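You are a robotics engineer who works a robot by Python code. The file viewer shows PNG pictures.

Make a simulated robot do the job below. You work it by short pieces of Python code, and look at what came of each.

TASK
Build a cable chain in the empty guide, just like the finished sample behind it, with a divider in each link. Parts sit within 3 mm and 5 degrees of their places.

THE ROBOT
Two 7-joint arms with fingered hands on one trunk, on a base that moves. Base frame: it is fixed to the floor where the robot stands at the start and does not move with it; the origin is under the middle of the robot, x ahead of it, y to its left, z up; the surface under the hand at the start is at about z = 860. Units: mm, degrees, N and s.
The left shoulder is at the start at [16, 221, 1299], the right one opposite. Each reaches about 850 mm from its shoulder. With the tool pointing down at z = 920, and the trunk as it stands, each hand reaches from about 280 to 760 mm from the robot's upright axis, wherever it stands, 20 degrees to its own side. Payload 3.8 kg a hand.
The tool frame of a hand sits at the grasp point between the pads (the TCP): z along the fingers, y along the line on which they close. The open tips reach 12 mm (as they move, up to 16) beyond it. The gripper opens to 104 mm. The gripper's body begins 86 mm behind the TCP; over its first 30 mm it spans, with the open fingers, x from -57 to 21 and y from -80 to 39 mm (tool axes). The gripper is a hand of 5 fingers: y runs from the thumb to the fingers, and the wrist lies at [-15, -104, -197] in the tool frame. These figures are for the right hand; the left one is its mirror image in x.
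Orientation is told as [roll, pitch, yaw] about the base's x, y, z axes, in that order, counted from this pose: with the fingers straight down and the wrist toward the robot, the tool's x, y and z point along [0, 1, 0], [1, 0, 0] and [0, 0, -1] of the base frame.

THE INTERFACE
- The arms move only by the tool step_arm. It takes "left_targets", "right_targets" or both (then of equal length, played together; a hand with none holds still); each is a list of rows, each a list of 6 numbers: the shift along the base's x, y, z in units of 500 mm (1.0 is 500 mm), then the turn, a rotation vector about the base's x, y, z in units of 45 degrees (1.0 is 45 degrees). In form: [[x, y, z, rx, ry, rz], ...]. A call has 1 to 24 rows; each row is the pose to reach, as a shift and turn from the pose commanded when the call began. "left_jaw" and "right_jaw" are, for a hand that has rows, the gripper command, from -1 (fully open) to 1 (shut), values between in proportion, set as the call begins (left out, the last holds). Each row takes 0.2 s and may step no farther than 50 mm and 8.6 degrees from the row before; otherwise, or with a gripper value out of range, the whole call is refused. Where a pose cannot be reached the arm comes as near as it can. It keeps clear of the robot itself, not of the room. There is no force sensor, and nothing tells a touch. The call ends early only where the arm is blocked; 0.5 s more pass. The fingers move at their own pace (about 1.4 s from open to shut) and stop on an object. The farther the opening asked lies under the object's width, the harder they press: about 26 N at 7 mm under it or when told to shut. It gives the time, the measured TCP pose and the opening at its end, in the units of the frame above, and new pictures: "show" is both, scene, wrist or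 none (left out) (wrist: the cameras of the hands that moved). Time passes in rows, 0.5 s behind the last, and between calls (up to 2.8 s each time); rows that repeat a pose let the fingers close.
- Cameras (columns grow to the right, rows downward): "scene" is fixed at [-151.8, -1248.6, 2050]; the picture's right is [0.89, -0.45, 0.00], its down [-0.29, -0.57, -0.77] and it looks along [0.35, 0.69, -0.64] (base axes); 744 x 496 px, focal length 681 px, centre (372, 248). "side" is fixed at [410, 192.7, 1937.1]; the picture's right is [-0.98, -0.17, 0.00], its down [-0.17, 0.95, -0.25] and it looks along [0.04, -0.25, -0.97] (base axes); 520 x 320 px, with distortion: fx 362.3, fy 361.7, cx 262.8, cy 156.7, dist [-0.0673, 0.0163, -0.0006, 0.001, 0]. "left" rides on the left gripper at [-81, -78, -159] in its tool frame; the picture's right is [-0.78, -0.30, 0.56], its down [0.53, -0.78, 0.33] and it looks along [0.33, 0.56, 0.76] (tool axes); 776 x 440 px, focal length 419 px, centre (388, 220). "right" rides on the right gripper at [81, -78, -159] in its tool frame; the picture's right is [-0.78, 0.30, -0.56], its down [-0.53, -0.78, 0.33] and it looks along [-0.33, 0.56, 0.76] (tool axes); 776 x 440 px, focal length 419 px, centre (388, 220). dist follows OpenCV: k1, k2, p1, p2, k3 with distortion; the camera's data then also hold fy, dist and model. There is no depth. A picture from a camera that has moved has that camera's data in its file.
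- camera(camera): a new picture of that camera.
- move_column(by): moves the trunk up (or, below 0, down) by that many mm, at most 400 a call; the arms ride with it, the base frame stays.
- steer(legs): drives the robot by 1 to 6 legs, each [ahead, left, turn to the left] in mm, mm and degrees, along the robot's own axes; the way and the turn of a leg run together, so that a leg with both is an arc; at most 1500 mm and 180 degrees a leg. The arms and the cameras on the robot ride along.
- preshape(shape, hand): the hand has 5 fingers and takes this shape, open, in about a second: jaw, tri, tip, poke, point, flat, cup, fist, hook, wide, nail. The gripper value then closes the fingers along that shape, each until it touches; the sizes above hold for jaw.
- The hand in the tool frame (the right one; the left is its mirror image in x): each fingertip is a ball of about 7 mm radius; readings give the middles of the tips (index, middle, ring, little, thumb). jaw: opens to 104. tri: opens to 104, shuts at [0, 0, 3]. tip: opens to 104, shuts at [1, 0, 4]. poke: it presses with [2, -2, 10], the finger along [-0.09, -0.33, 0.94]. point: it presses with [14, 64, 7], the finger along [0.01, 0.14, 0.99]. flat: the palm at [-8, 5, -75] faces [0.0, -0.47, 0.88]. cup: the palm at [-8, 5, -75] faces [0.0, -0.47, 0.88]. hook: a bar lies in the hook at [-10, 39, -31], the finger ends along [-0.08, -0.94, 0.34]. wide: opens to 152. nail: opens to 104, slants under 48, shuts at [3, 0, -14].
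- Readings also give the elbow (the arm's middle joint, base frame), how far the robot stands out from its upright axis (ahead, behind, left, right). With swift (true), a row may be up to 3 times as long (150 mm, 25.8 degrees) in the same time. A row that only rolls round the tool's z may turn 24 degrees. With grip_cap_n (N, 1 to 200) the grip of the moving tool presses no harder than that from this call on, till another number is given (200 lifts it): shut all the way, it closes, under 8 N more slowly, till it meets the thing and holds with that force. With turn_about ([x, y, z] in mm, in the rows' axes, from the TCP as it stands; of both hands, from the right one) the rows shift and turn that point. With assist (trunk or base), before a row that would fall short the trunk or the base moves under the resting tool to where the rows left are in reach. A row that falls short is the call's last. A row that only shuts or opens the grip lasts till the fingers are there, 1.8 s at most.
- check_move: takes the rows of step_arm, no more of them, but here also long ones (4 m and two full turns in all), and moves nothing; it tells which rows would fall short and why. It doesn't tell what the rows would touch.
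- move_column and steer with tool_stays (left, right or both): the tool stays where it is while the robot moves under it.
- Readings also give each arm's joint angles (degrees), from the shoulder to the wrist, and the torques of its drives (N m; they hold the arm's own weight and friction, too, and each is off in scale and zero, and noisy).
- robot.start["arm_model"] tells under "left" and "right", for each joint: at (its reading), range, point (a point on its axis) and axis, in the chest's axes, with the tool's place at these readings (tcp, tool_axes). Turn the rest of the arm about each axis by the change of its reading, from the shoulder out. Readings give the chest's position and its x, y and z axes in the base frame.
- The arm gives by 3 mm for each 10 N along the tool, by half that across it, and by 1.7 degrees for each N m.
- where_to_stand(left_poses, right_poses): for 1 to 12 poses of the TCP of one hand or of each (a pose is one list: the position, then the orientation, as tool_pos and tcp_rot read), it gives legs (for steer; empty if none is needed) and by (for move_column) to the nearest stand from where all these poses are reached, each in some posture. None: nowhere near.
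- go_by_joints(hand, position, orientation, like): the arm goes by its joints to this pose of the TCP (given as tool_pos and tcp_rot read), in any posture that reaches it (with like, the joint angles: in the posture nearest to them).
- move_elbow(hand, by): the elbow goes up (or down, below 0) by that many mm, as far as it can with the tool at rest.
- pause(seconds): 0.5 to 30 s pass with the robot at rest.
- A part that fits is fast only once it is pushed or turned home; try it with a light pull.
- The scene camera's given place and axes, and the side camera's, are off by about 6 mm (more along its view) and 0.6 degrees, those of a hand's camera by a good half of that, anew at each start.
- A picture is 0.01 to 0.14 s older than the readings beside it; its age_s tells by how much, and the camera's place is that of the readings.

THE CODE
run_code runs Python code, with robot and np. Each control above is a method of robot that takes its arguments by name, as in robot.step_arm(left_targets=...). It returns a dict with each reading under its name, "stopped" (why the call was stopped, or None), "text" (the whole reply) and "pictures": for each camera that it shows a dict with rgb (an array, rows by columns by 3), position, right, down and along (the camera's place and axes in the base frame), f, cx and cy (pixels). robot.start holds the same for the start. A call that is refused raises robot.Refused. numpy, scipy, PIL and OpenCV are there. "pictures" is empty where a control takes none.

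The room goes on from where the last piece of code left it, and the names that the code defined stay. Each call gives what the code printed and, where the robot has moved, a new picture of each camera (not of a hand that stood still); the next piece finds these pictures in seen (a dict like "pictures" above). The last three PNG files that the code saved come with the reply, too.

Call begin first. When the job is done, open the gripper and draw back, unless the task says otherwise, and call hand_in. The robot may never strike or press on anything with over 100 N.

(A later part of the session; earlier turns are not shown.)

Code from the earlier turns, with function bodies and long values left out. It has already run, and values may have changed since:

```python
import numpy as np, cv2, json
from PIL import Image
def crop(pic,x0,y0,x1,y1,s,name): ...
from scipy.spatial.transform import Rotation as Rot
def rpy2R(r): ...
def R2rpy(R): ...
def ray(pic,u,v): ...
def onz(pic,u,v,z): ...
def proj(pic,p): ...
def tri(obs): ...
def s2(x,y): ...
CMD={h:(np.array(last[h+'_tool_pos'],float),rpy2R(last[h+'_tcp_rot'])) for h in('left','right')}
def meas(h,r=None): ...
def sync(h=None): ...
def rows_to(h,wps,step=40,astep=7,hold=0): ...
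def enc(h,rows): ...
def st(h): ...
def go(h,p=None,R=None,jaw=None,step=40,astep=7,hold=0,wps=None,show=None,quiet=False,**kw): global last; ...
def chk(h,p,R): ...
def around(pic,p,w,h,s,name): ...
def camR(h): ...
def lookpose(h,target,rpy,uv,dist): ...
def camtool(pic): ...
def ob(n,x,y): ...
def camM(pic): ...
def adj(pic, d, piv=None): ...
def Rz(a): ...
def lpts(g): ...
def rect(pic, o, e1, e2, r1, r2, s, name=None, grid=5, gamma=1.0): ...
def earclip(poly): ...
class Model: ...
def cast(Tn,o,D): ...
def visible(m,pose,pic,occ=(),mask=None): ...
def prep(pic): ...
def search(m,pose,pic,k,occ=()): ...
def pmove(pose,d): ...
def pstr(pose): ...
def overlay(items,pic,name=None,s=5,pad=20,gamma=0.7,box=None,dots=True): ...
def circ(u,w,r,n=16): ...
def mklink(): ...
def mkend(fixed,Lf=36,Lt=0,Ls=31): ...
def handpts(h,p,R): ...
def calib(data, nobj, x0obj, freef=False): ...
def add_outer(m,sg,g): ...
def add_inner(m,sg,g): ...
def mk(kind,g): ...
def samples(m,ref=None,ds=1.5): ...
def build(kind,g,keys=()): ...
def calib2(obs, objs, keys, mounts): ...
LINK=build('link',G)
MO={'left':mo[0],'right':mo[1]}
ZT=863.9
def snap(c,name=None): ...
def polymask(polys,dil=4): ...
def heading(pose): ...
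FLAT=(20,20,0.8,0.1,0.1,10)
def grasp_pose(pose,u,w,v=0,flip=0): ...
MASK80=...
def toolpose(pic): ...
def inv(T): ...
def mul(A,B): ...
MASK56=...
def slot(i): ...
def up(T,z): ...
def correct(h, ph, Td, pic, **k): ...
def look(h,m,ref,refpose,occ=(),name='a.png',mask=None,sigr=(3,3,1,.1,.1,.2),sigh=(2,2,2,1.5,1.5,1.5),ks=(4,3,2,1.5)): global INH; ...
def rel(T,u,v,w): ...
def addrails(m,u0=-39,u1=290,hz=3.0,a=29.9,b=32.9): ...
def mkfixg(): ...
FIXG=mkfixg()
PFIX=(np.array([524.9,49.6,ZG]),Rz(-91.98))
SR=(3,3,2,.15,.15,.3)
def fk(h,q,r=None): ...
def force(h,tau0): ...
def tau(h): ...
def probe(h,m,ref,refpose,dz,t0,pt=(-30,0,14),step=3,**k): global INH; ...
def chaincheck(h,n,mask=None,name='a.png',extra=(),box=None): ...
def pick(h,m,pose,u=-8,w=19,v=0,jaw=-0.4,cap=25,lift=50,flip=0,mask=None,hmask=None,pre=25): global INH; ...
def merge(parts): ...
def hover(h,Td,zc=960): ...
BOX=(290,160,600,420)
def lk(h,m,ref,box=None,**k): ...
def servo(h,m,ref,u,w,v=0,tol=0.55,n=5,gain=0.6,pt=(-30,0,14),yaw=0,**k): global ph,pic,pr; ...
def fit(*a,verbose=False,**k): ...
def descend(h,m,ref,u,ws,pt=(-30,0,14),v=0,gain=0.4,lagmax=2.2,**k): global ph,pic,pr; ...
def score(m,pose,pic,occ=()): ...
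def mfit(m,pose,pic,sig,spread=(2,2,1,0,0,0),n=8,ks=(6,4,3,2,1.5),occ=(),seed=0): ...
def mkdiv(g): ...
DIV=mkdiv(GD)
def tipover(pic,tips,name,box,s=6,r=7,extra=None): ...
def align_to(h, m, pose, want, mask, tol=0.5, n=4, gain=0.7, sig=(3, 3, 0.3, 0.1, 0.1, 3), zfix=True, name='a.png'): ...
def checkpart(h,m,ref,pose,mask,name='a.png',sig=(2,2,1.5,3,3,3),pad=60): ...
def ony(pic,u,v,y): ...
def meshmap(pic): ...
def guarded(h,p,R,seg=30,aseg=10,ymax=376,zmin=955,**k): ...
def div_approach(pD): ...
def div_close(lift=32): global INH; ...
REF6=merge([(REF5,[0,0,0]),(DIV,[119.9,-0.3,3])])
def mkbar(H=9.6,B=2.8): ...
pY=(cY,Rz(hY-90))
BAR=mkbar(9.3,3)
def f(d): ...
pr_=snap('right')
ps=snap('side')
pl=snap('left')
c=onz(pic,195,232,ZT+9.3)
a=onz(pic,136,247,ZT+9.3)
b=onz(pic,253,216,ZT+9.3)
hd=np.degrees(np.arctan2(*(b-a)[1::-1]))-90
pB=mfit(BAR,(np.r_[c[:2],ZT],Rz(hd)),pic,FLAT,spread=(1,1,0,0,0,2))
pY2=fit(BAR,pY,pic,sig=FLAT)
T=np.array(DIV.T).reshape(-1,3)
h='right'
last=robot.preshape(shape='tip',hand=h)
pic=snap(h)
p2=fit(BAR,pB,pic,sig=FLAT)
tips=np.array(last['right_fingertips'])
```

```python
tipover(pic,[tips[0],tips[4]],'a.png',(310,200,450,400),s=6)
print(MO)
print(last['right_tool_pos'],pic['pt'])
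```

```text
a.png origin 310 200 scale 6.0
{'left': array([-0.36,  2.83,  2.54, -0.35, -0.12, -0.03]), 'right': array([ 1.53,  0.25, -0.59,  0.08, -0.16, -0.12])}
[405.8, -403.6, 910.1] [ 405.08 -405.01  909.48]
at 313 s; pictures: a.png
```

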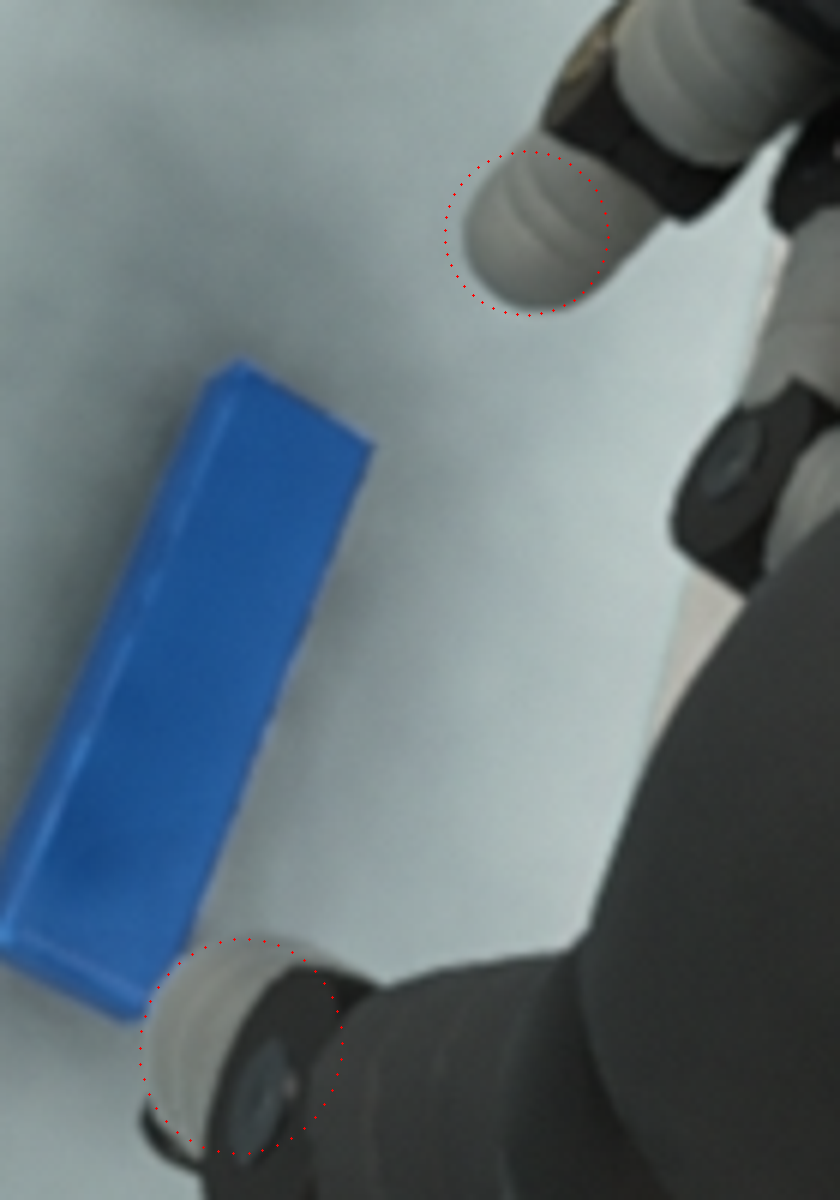

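```python
MASKB={'right':polymask([[(385,255),(385,228),(430,170),(470,140),(540,130),(776,130),(776,440),(330,440),(330,365),(345,352),(405,355),(420,290),(425,262)]],dil=3)}
go(h,np.r_[p2[0][:2],ZT+26],[0,-1.1,heading(p2)+90],jaw=-0.36,step=12,hold=3);print(last['right_fingertips'])
WB=lambda z:(np.array([-0.7,-0.6,z]),np.diag([-1.,1,-1]))
def alignbar(h,pose,z,x0=-0.7,y0=-0.6,n=4,tol=0.5,gain=0.65,mask=None,flip=0):
    for i in range(n):
        pic=snap(h);pic['mask']=MASKB[h] if mask is None else mask
        p=fit(BAR,pose,pic,sig=(3,3,0.5,.1,.1,3),ks=(5,4,3,2,1.5));Tt=toolpose(pic)
        mid=Tt[0]+Tt[1]@[x0,y0,3.5]
        e=p[0]+[0,0,z]-mid
        dy=(heading(p)+90+flip-np.degrees(np.arctan2(Tt[1][1,1],Tt[1][0,1]))+90)%180-90
        print('part',pstr(p),'sc %.2f'%score(BAR,p,pic),'e',e,'dyaw %.1f'%dy)
        if (max(abs(e[0]),abs(e[1]))<tol and abs(dy)<0.8 and abs(e[2])<0.6) or i==n-1: break
        go(h,CMD[h][0]+e*[gain,gain,0.8],Rz(dy*0.9)@CMD[h][1],step=5,quiet=True)
    overlay([(BAR,p)],pic,'a.png',pad=50)
    return p,pic
p2,pic=alignbar(h,p2,20)
```

```text
right pos [ 403.7 -404.9  892.1] rpy [-0.2 -0.9 -4. ] err [-0.64  0.59  2.2 ] w 70.1 q [-25.1, 41.1, 1.4, 129.2, 17.9, -62.1, 31.6] elb [-11.3, -526.9, 1080.6] t 314.4
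[[0.6, 42.7, 4.2], [-9.1, -4.1, -47.1], [-24.9, -7.3, -54.4], [-35.8, -8.1, -61.9], [0.3, -42.5, 2.9]]
part c [ 405.36 -405.13  863.75] rpy [  0.    -0.   -94.15] sc 0.43 e [ 1.9   0.13 -3.76] dyaw -0.1
part c [ 405.18 -406.74  863.72] rpy [ -0.    -0.   -94.24] sc 0.44 e [-0.15  1.44  0.52] dyaw -0.1
part c [ 404.51 -406.13  863.73] rpy [ -0.    -0.   -94.21] sc 0.44 e [ 0.79 -0.63 -0.29] dyaw -0.0
part c [ 404.98 -405.27  863.71] rpy [ -0.    -0.   -94.15] sc 0.43 e [-0.56  0.26  0.43] dyaw -0.1
a.png origin 273 199 scale 5
at 316 s; pictures: scene, right, side, a.png
```

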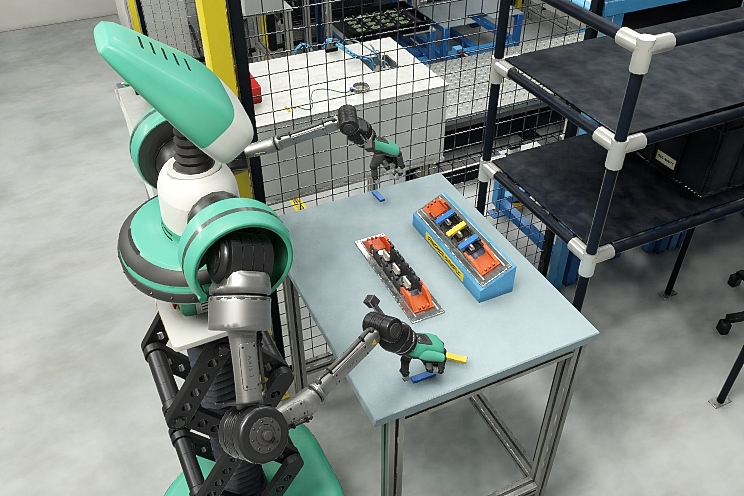

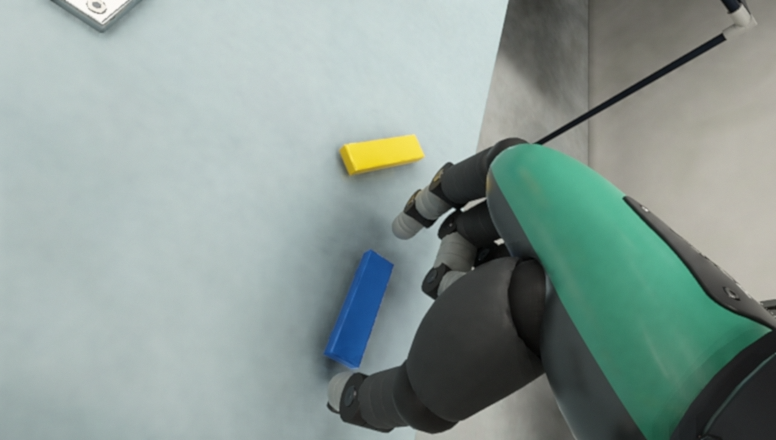

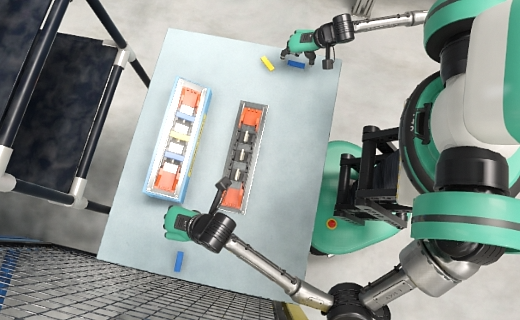

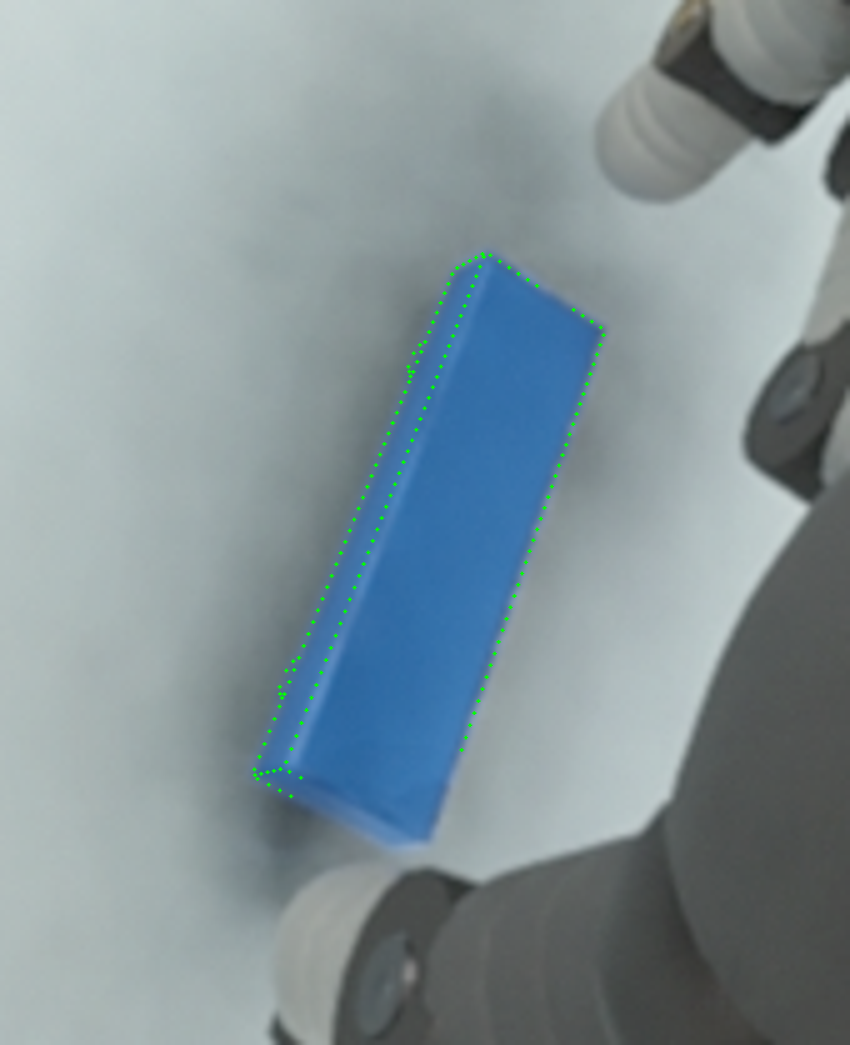

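```python
t0=tau(h)
for dz in (-9,-2,-1.5):
    go(h,CMD[h][0]+[0,0,dz],step=4,quiet=True);pic=snap(h);pic['mask']=MASKB[h]
    p=fit(BAR,p2,pic,sig=(3,3,0.5,.1,.1,3));mid=pic['pt']+pic['Rt']@[-0.7,-0.6,3.5]
    print(CMD[h][0],'mid-part',mid-p[0],'F',force(h,t0),last['right_fingertips'][0],last['right_fingertips'][4])
overlay([(BAR,p)],pic,'a.png',pad=50);
```

```text
[ 405.99 -404.88  878.08] mid-part [ 1.29  0.07 11.13] F [ 0.67  0.94 -0.76] [0.6, 42.7, 4.2] [0.3, -42.5, 2.9]
[ 405.99 -404.88  876.08] mid-part [0.79 0.04 8.74] F [ 1.23  1.42 -1.03] [0.6, 42.7, 4.2] [0.3, -42.5, 2.9]
[ 405.99 -404.88  874.58] mid-part [0.29 0.73 8.83] F [ 1.51  1.31 -0.98] [0.6, 42.7, 4.2] [0.3, -42.5, 2.9]
a.png origin 287 194 scale 5
at 318 s; pictures: scene, right, side, a.png
```

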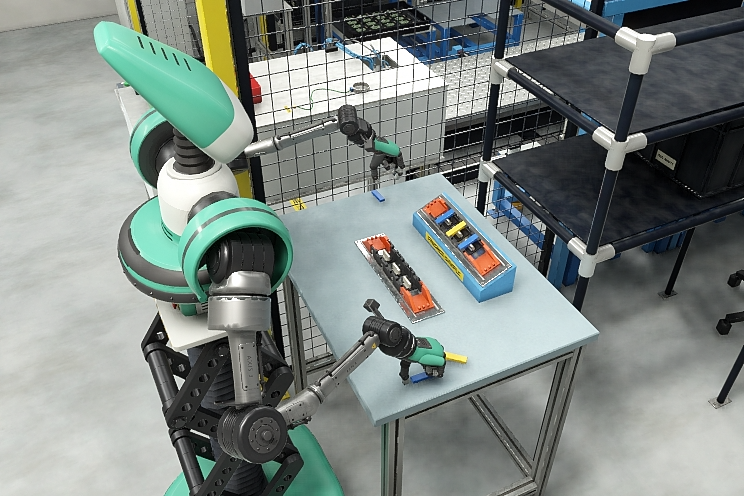

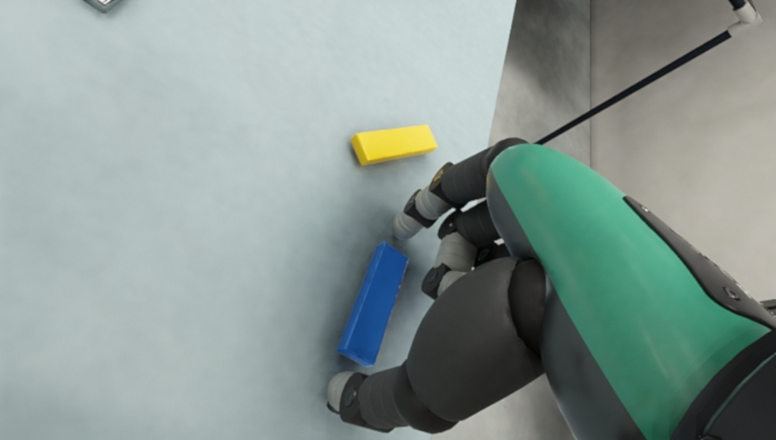

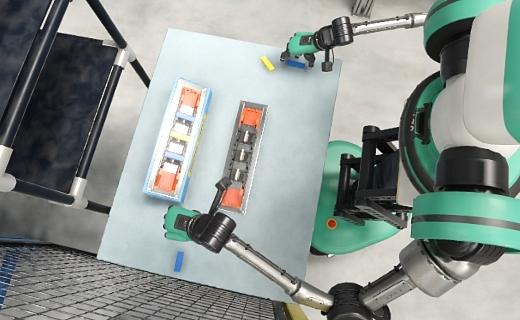

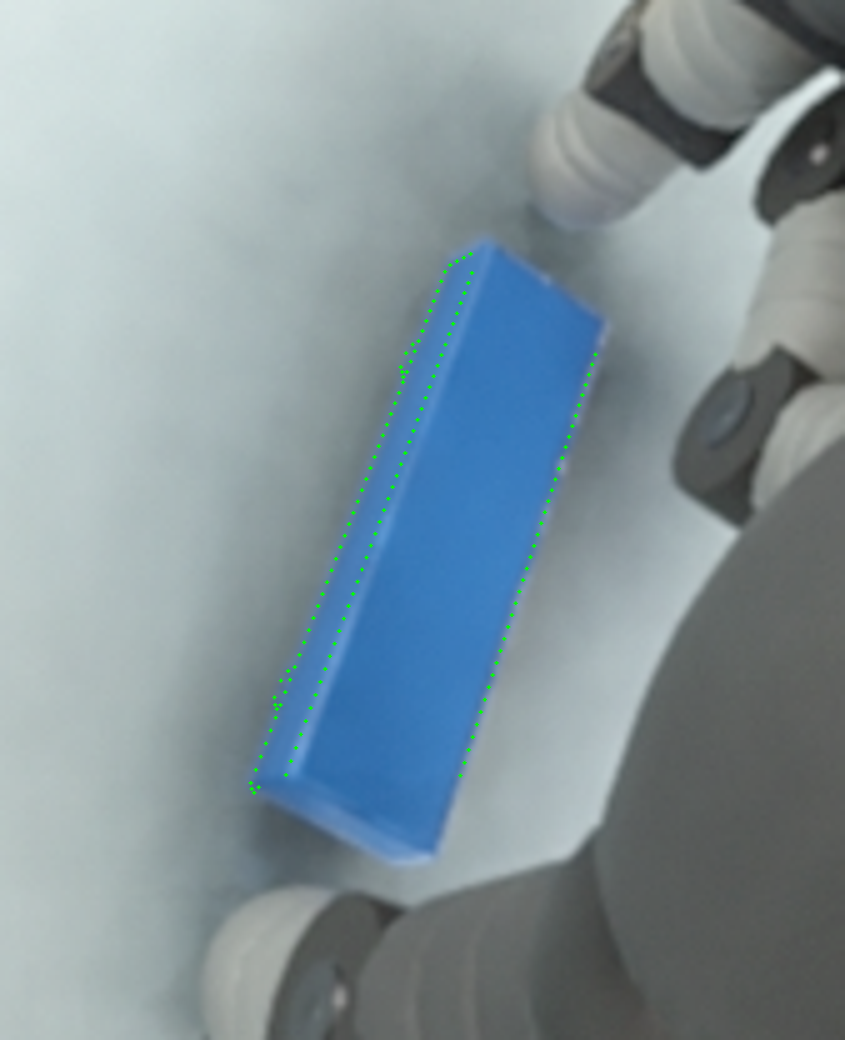

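```python
MASKB={'right':polymask([[(392,240),(392,222),(430,175),(470,145),(540,135),(776,130),(776,440),(326,440),(326,385),(338,371),(405,361),(420,300),(422,270),(438,245),(425,232),(408,241)]],dil=1)}
def rep(h,p2,t0,x0=-0.7,y0=-0.6):
    pic=snap(h);pic['mask']=MASKB[h]
    p=fit(BAR,p2,pic,sig=(3,3,0.5,.1,.1,3));mid=pic['pt']+pic['Rt']@[x0,y0,3.5]
    print(CMD[h][0],'mid-part',mid-p[0],'px',proj(pic,p[0]),'F',force(h,t0),last[h+'_fingertips'][0],last[h+'_fingertips'][4]);return pic,p
pic,p=rep(h,p2,t0)
for dz in (-1,-1):
    go(h,CMD[h][0]+[0,0,dz],step=4,quiet=True);pic,p=rep(h,p2,t0)
overlay([(BAR,p)],pic,'a.png',pad=50);
```

```text
[ 405.99 -404.88  874.58] mid-part [0.2 0.7 8.8] px [368.25 304.46] F [ 1.51  1.31 -0.98] [0.6, 42.7, 4.2] [0.3, -42.5, 2.9]
[ 405.99 -404.88  873.58] mid-part [ 0.77 -0.22  5.56] px [369.97 303.47] F [ 0.19  0.99 -0.02] [0.6, 42.7, 4.2] [0.3, -42.5, 2.9]
[ 405.99 -404.88  872.58] mid-part [ 0.94 -0.2   5.59] px [369.86 303.84] F [ 0.83  1.23 -0.72] [0.6, 42.7, 4.2] [0.3, -42.5, 2.9]
a.png origin 288 192 scale 4.933
at 319 s; pictures: scene, side, a.png
```

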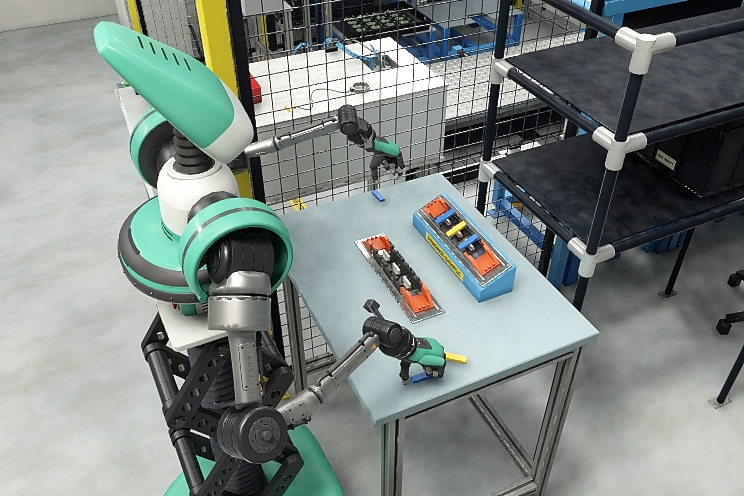

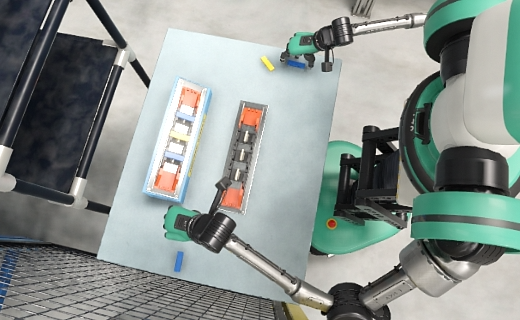

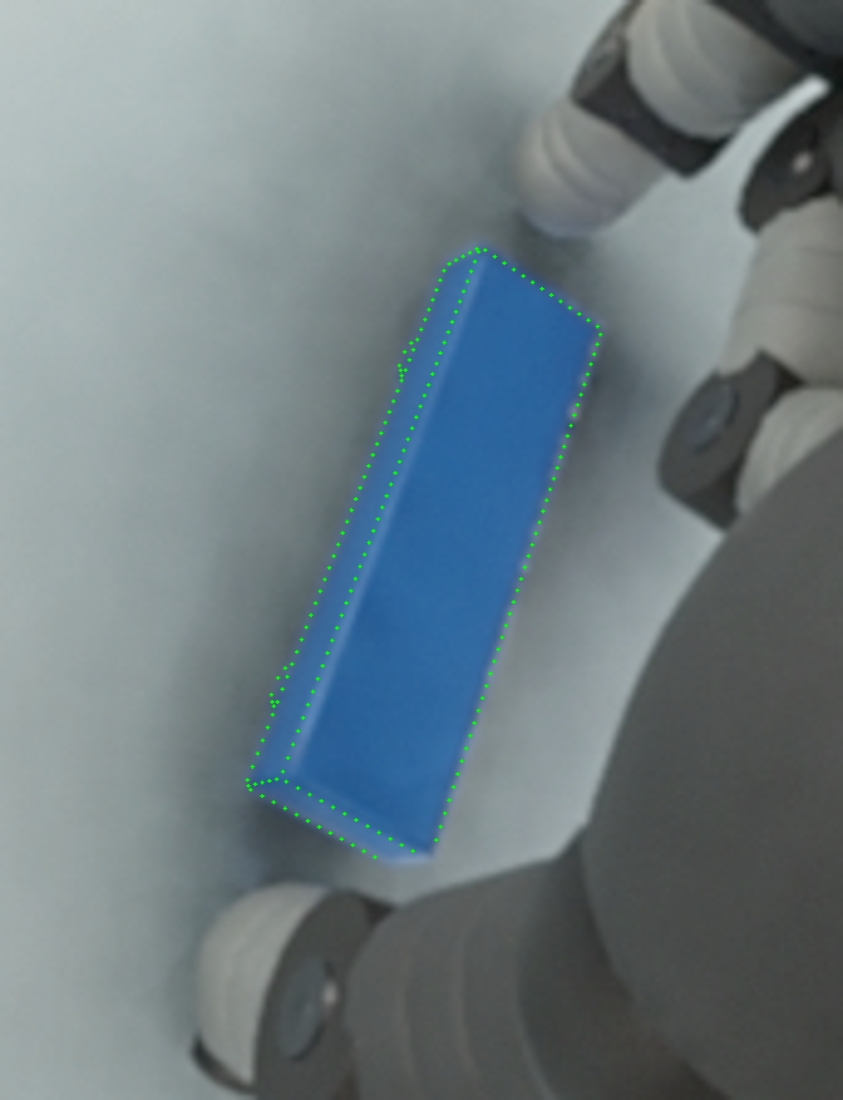

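```python
go(h,jaw=1,hold=2,grip_cap_n=12);print(last[h+'_fingertips'])
MASKH={'right':polymask([[(387,252),(387,232),(425,180),(470,145),(540,135),(776,130),(776,440),(334,440),(334,370),(345,356),(405,358),(420,300),(422,270),(438,245),(420,240),(404,254)]],dil=2)}
pic=snap(h);pic['mask']=MASKH[h];p=fit(BAR,p2,pic,sig=(3,3,1,3,3,3));print(pstr(p));INH=mul(inv(toolpose(pic)),p);print(pstr(INH))
go(h,CMD[h][0]+[0,0,40],step=8)
pic=snap(h);pic['mask']=MASKH[h];ph=mfit(BAR,mul(toolpose(pic),INH),pic,(3,3,3,5,5,5),spread=(.5,.5,.5,2,2,1));INH=mul(inv(toolpose(pic)),ph);print(pstr(INH))
overlay([(BAR,ph)],pic,'a.png',pad=50);
```

```text
right pos [ 405.1 -405.1  873.2] rpy [-0.2 -0.9 -4. ] err [-0.89 -0.22  0.62] w 50.0 q [-24.4, 40.0, -0.5, 126.4, 16.3, -59.8, 31.4] elb [-12.6, -524.1, 1075.9] t 320.8
[[-0.7, 31.9, 4.1], [-9.6, -3.1, -56.4], [-24.7, -7.3, -63.0], [-35.6, -6.9, -68.5], [-0.3, -33.4, 2.7]]
c [ 405.02 -405.61  863.66] rpy [  0.14   1.11 -93.42]
c [-0.43 -2.05  9.29] rpy [179.35  -1.3  179.33]
right pos [ 406.6 -405.5  913. ] rpy [-0.1 -0.9 -4. ] err [ 0.61 -0.62  0.42] w 50.0 q [-24.3, 42.0, 3.3, 131.7, 20.3, -65.5, 31.5] elb [-6.9, -531.6, 1079.5] t 322.3
scores [np.float64(0.69), np.float64(0.69), np.float64(0.66), np.float64(0.61), np.float64(0.61), np.float64(0.57), np.float64(0.55), np.float64(0.2)] c [ 404.27 -405.1   903.63] rpy [  1.36   7.7  -93.  ]
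c [ 0.45 -1.77  8.44] rpy [-179.49   -7.87  179.01]
a.png origin 289 191 scale 5
at 322 s; pictures: scene, right, side, a.png
```

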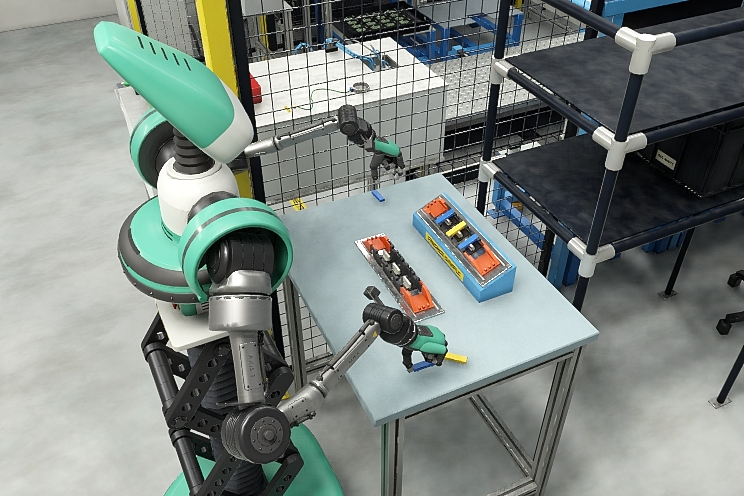

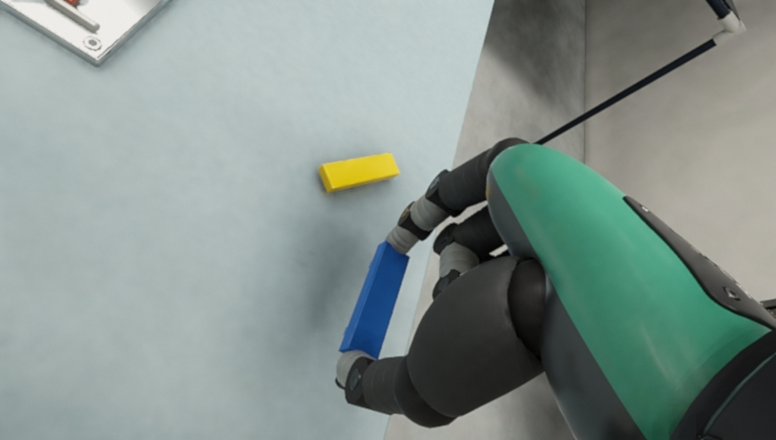

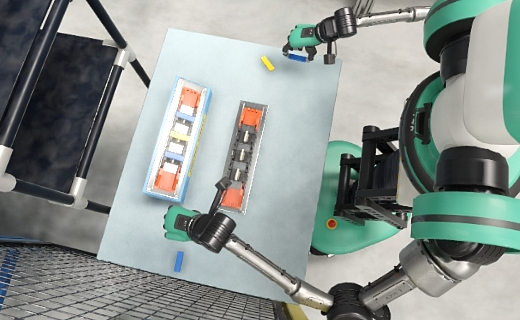

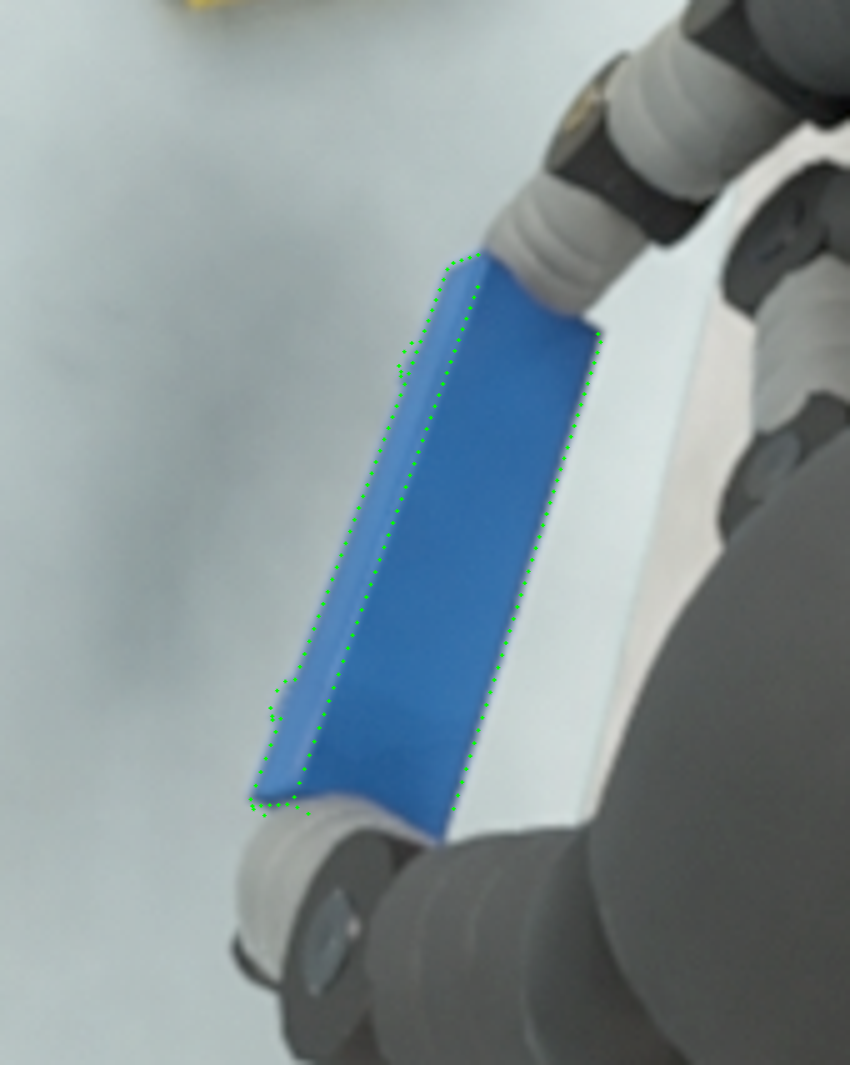

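```python
MASKH={'right':polymask([[(386,241),(388,232),(425,180),(470,145),(540,135),(776,130),(776,440),(334,440),(334,368),(340,355),(350,350),(362,350),(376,358),(405,357),(420,300),(430,270),(438,245),(420,240),(406,254),(398,252),(390,247)]],dil=1)}
def inh(h,name='a.png',sig=(3,3,3,5,8,5)):
    global INH
    pic=snap(h);pic['mask']=MASKH[h];ph=mfit(BAR,mul(toolpose(pic),INH),pic,sig,spread=(.5,.5,.5,1,4,1),ks=(4,3,2,1.5));INH=mul(inv(toolpose(pic)),ph);print('inh',pstr(INH),last[h+'_gripper_width'])
    if name: overlay([(BAR,ph)],pic,name,pad=25)
    return pic,ph
inh(h,None)
last=robot.pause(seconds=2)
pic,ph=inh(h)
```

```text
scores [np.float64(0.75), np.float64(0.75), np.float64(0.74), np.float64(0.74), np.float64(0.74), np.float64(0.74), np.float64(0.73), np.float64(0.73)] c [ 403.76 -404.55  904.45] rpy [  0.58   8.68 -93.56]
inh c [ 0.96 -2.3   7.61] rpy [179.73  -8.84 179.58] 50.0
scores [np.float64(0.75), np.float64(0.75), np.float64(0.75), np.float64(0.75), np.float64(0.75), np.float64(0.74), np.float64(0.74), np.float64(0.74)] c [ 403.03 -403.8   905.11] rpy [  0.07   9.04 -93.87]
inh c [ 1.32 -2.67  6.98] rpy [179.22  -9.22 179.91] 50.0
a.png origin 313 217 scale 5
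at 324 s; pictures: scene, side, a.png
```

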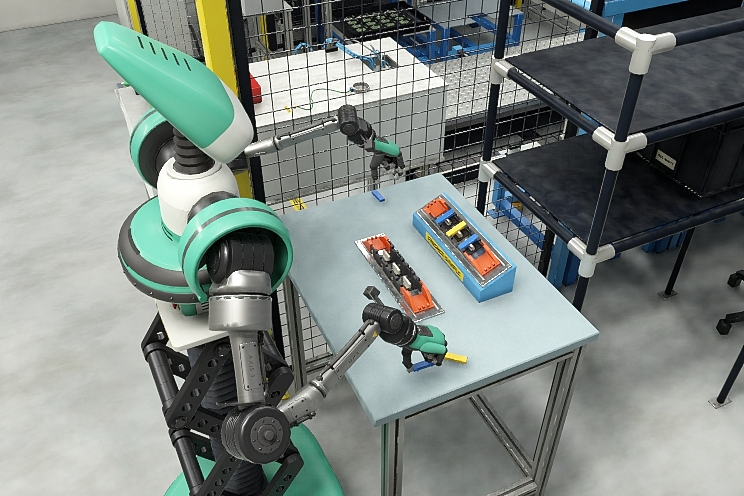

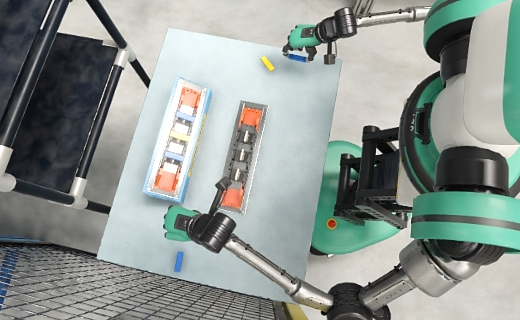

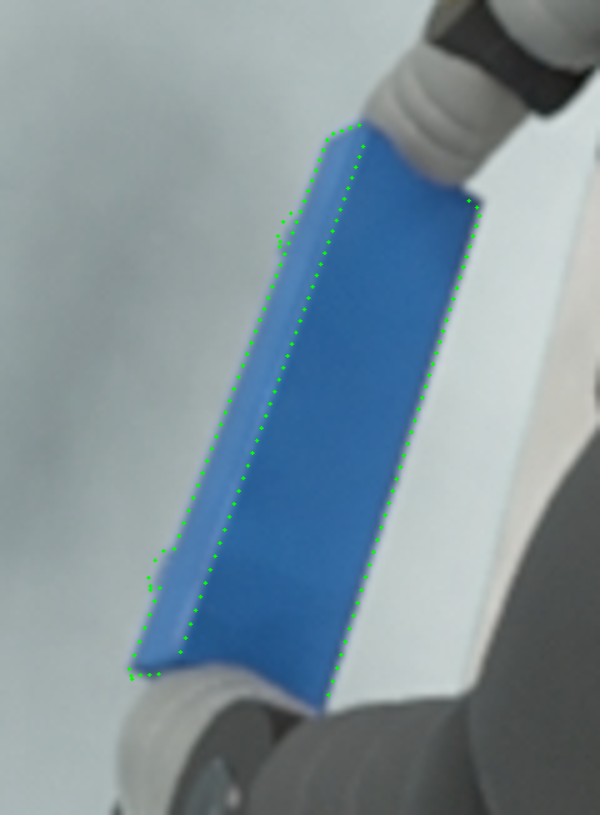

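```python
REF7=merge([(REF6,[0,0,0]),(DIV,[59.9,0.5,3])])
INH0=(np.array([-0.43,-1.6,9.3]),rpy2R([0,0,0]).T@Rot.from_euler('y',0,degrees=True).as_matrix()@Rz(-90))
INH0=(INH0[0],Rot.from_euler('xyz',[179.35,-1.3,179.5],degrees=True).as_matrix())
print(pstr(INH0))
pic=snap(h);pic['mask']=MASKH[h]
for sg in [(1.5,1.5,0.1,.3,.3,1.5),(1.5,1.5,0.1,1,1,1.5),(1.5,1.5,0.1,4,4,1.5)]:
    ph=fit(BAR,mul(toolpose(pic),INH0),pic,sig=sg,ks=(3,2,1.5));print(sg,pstr(mul(inv(toolpose(pic)),ph)),score(BAR,ph,pic))
```

```text
c [-0.43 -1.6   9.3 ] rpy [179.35  -1.3  179.5 ]
(1.5, 1.5, 0.1, 0.3, 0.3, 1.5) c [-0.54 -1.53  9.3 ] rpy [179.36  -1.3  179.51] 0.571120684487536
(1.5, 1.5, 0.1, 1, 1, 1.5) c [-0.54 -1.51  9.3 ] rpy [179.45  -1.33 179.47] 0.5729056625411084
(1.5, 1.5, 0.1, 4, 4, 1.5) c [-0.21 -1.52  9.3 ] rpy [179.82  -5.33 179.35] 0.5766069127532033
at 324 s; pictures: none, as the robot has not moved
```

```python
BOXB={'right':(270,170,500,420),'left':(276,170,506,420)}
def lkb(h,ref,sigh=(1.5,1.5,0.15,1,1,1.5),name='a.png'):
    global INH
    pic=snap(h);pic['mask']=MASKH[h]
    ph=fit(BAR,mul(toolpose(pic),INH0),pic,sig=sigh,ks=(3,2,1.5),occ=[(ref,PFIX)])
    pr=fit(ref,PFIX,pic,sig=SR,ks=(4,3,2,1.5),occ=[(BAR,ph)])
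    INH=mul(inv(toolpose(pic)),ph)
    print('rel',pstr(mul(inv(pr),ph)),'| inh',pstr(INH),'| ref',pr[0],'sc %.2f %.2f'%(score(BAR,ph,pic,[(ref,pr)]),score(ref,pr,pic,[(BAR,ph)])))
    if name: overlay([(BAR,ph),(ref,pr)],pic,name,box=BOXB[h])
    return pic,ph,pr
INH=INH0
hover(h,rel(PFIX,179.6,0.4,48),zc=950)
pic,ph,pr=lkb(h,REF7)
```

```text
right pos [ 518.7 -131.   926.3] rpy [-1.4 -0.9 -2.7] err [-1.91 -1.67 -1.21] w 49.5 q [27.7, 12.7, -47.3, 101.9, -1.9, -86.8, 49.9] elb [204.8, -378.0, 1040.6] t 326.7
rel c [181.29  -0.5   47.37] rpy [ 0.35 -0.14 -0.38] | inh c [-0.18 -1.7   9.29] rpy [179.39  -1.21 179.72] | ref [524.47  49.26 870.21] sc 0.38 0.37
a.png origin 270 170 scale 4.4
at 327 s; pictures: scene, right, side, a.png
```

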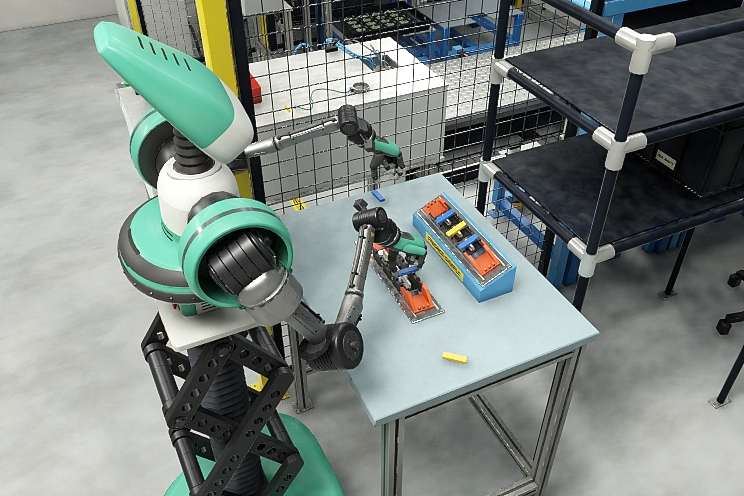

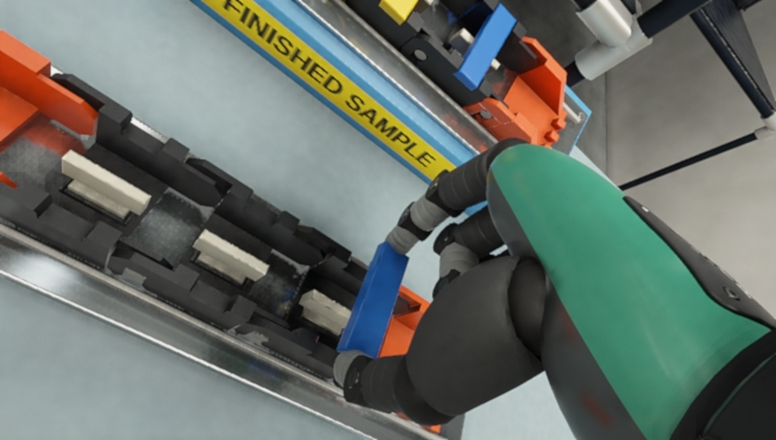

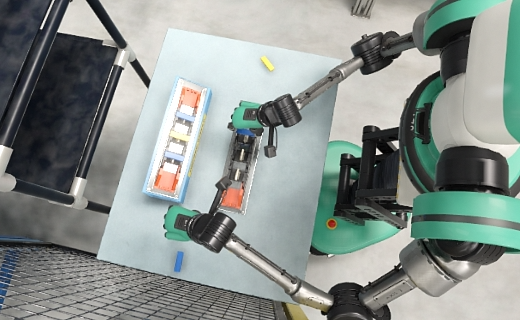

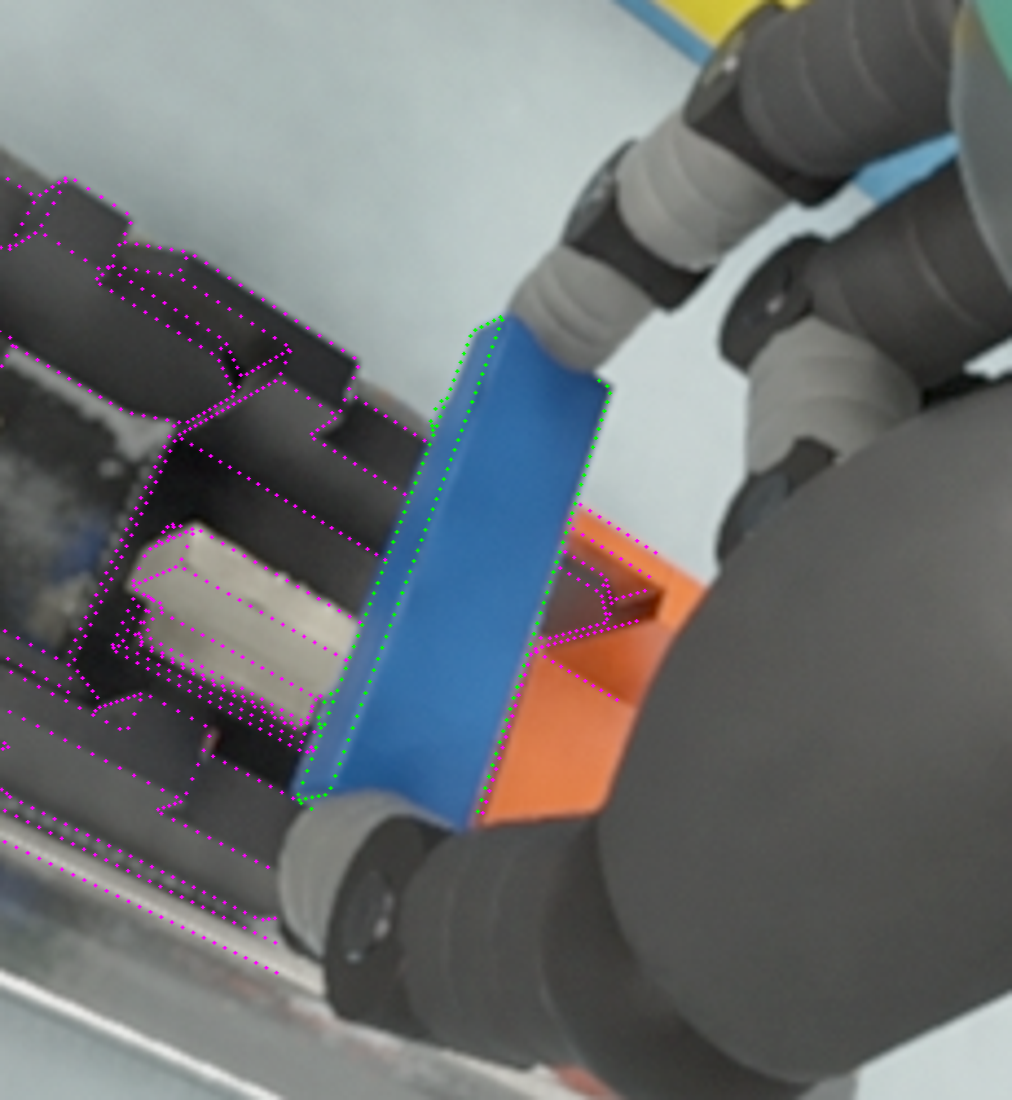

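```python
def servob(h,ref,u,v,w,tol=0.4,n=5,gain=0.6,dz=1):
    global pic,ph,pr
    for i in range(n):
        r=mul(inv(pr),ph);e=np.array([u,v,w])-r[0];rv=Rot.from_matrix(r[1].T).as_rotvec(degrees=True)
        if max(abs(e[0]),abs(e[1]))<tol and abs(rv[2])<0.6 and abs(e[2])<1.2: return True
        D=Rz(rv[2]*0.8*(abs(rv[2])>0.35))
        sh=pr[1]@(e*[gain if abs(e[0])<2.5 else 0.85,gain if abs(e[1])<2.5 else 0.85,dz if abs(e[2])>1.2 else 0.3])
        go(h,CMD[h][0]+sh,D@CMD[h][1],step=4,quiet=True)
        pic,ph,pr=lkb(h,ref)
    return False
print(servob(h,REF7,179.6,0.4,31))
```

```text
rel c [178.42   1.61  30.89] rpy [ 0.4  -0.   -0.43] | inh c [-0.07 -1.65  9.29] rpy [ 179.55   -1.32 -179.74] | ref [524.2   48.89 869.64] sc 0.41 0.36
a.png origin 270 170 scale 4.4
rel c [179.47   1.57  31.45] rpy [0.34 0.03 0.59] | inh c [-0.34 -1.68  9.3 ] rpy [179.46  -1.33 179.76] | ref [525.58  49.47 870.58] sc 0.42 0.37
a.png origin 270 170 scale 4.4
rel c [178.93   0.72  31.02] rpy [0.31 0.06 0.12] | inh c [-0.31 -1.66  9.3 ] rpy [179.45  -1.31 179.75] | ref [525.38  48.92 870.37] sc 0.40 0.35
a.png origin 270 170 scale 4.4
rel c [179.87   0.15  31.07] rpy [0.4  0.01 0.12] | inh c [-0.32 -1.66  9.3 ] rpy [179.47  -1.33 179.73] | ref [525.25  49.14 869.71] sc 0.41 0.37
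a.png origin 270 170 scale 4.4
True
at 330 s; pictures: scene, right, side, a.png
```

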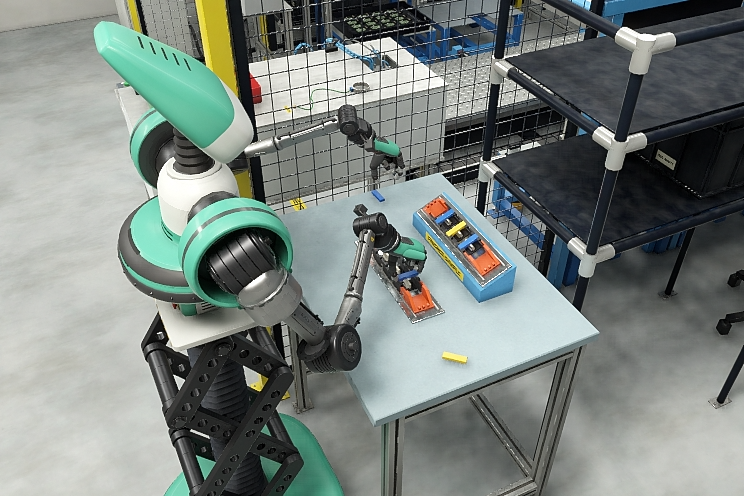

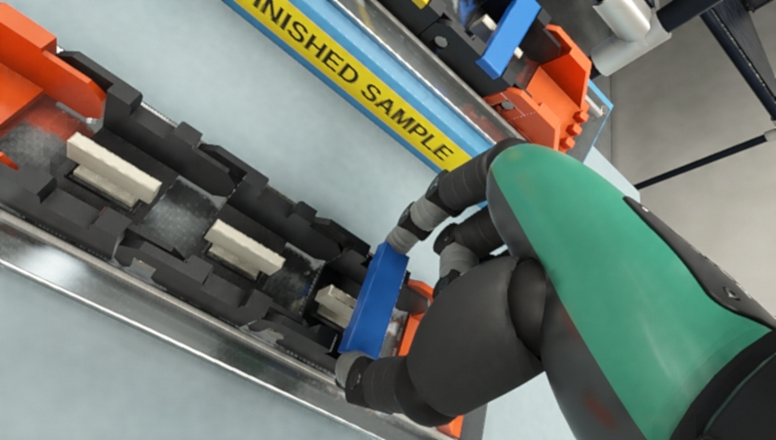

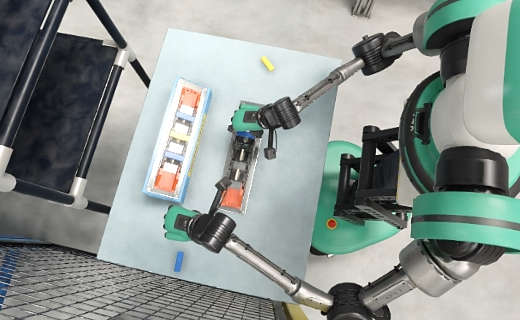

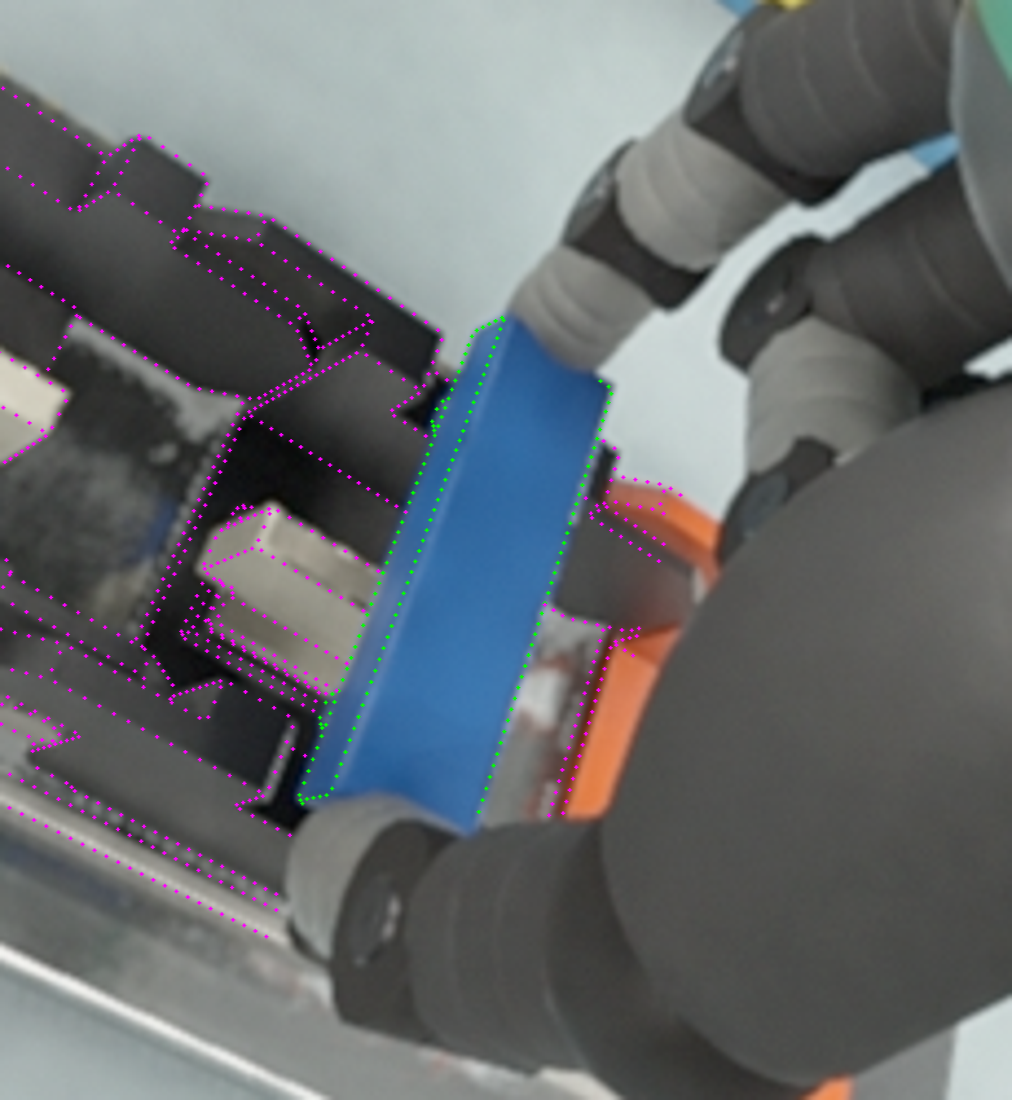

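```python
def descb(h,ref,u,v,ws,gain=0.4,lagmax=1.8):
    global pic,ph,pr
    t0=tau(h)
    for w in ws:
        r=mul(inv(pr),ph);e=np.array([u,v,w])-r[0]
        sh=pr[1]@(e*[gain*(abs(e[0])>.35),gain*(abs(e[1])>.35),1])
        go(h,CMD[h][0]+sh,step=3,quiet=True)
        pic,ph,pr=lkb(h,ref);print('   want',w,'F',force(h,t0))
        if mul(inv(pr),ph)[0][2]-w>lagmax: print('LAG');return False
    return True
t00=tau(h)
print(descb(h,REF7,179.6,0.4,[27.5,25,23,21,19.5]))
```

```text
rel c [180.08   0.62  27.46] rpy [0.31 0.04 0.06] | inh c [-0.32 -1.62  9.3 ] rpy [179.46  -1.33 179.79] | ref [524.49  49.17 869.95] sc 0.42 0.37
a.png origin 270 170 scale 4.4
   want 27.5 F [0.34 0.91 0.02]
rel c [180.06   0.65  24.92] rpy [ 0.34 -0.01  0.06] | inh c [-0.34 -1.67  9.3 ] rpy [179.49  -1.3  179.77] | ref [524.69  49.42 869.92] sc 0.38 0.37
a.png origin 270 170 scale 4.4
   want 25 F [ 0.32  1.29 -0.3 ]
rel c [179.75   0.09  23.5 ] rpy [ 0.37 -0.03  0.05] | inh c [-0.52 -1.45  9.3 ] rpy [179.52  -1.27 179.79] | ref [525.27  48.18 870.85] sc 0.36 0.37
a.png origin 270 170 scale 4.4
   want 23 F [0.19 1.19 0.11]
rel c [179.74   0.49  20.97] rpy [ 0.35 -0.09 -0.04] | inh c [-0.54 -1.39  9.3 ] rpy [179.53  -1.25 179.86] | ref [523.97  49.03 869.37] sc 0.38 0.35
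a.png origin 270 170 scale 4.4
   want 21 F [-0.76  0.95  0.72]
rel c [179.73   0.68  19.55] rpy [ 0.4  -0.05 -0.14] | inh c [-0.54 -1.39  9.3 ] rpy [179.47  -1.24 179.99] | ref [524.92  49.23 870.31] sc 0.39 0.37
a.png origin 270 170 scale 4.4
   want 19.5 F [0.18 1.22 0.24]
True
at 333 s; pictures: scene, right, side, a.png
```

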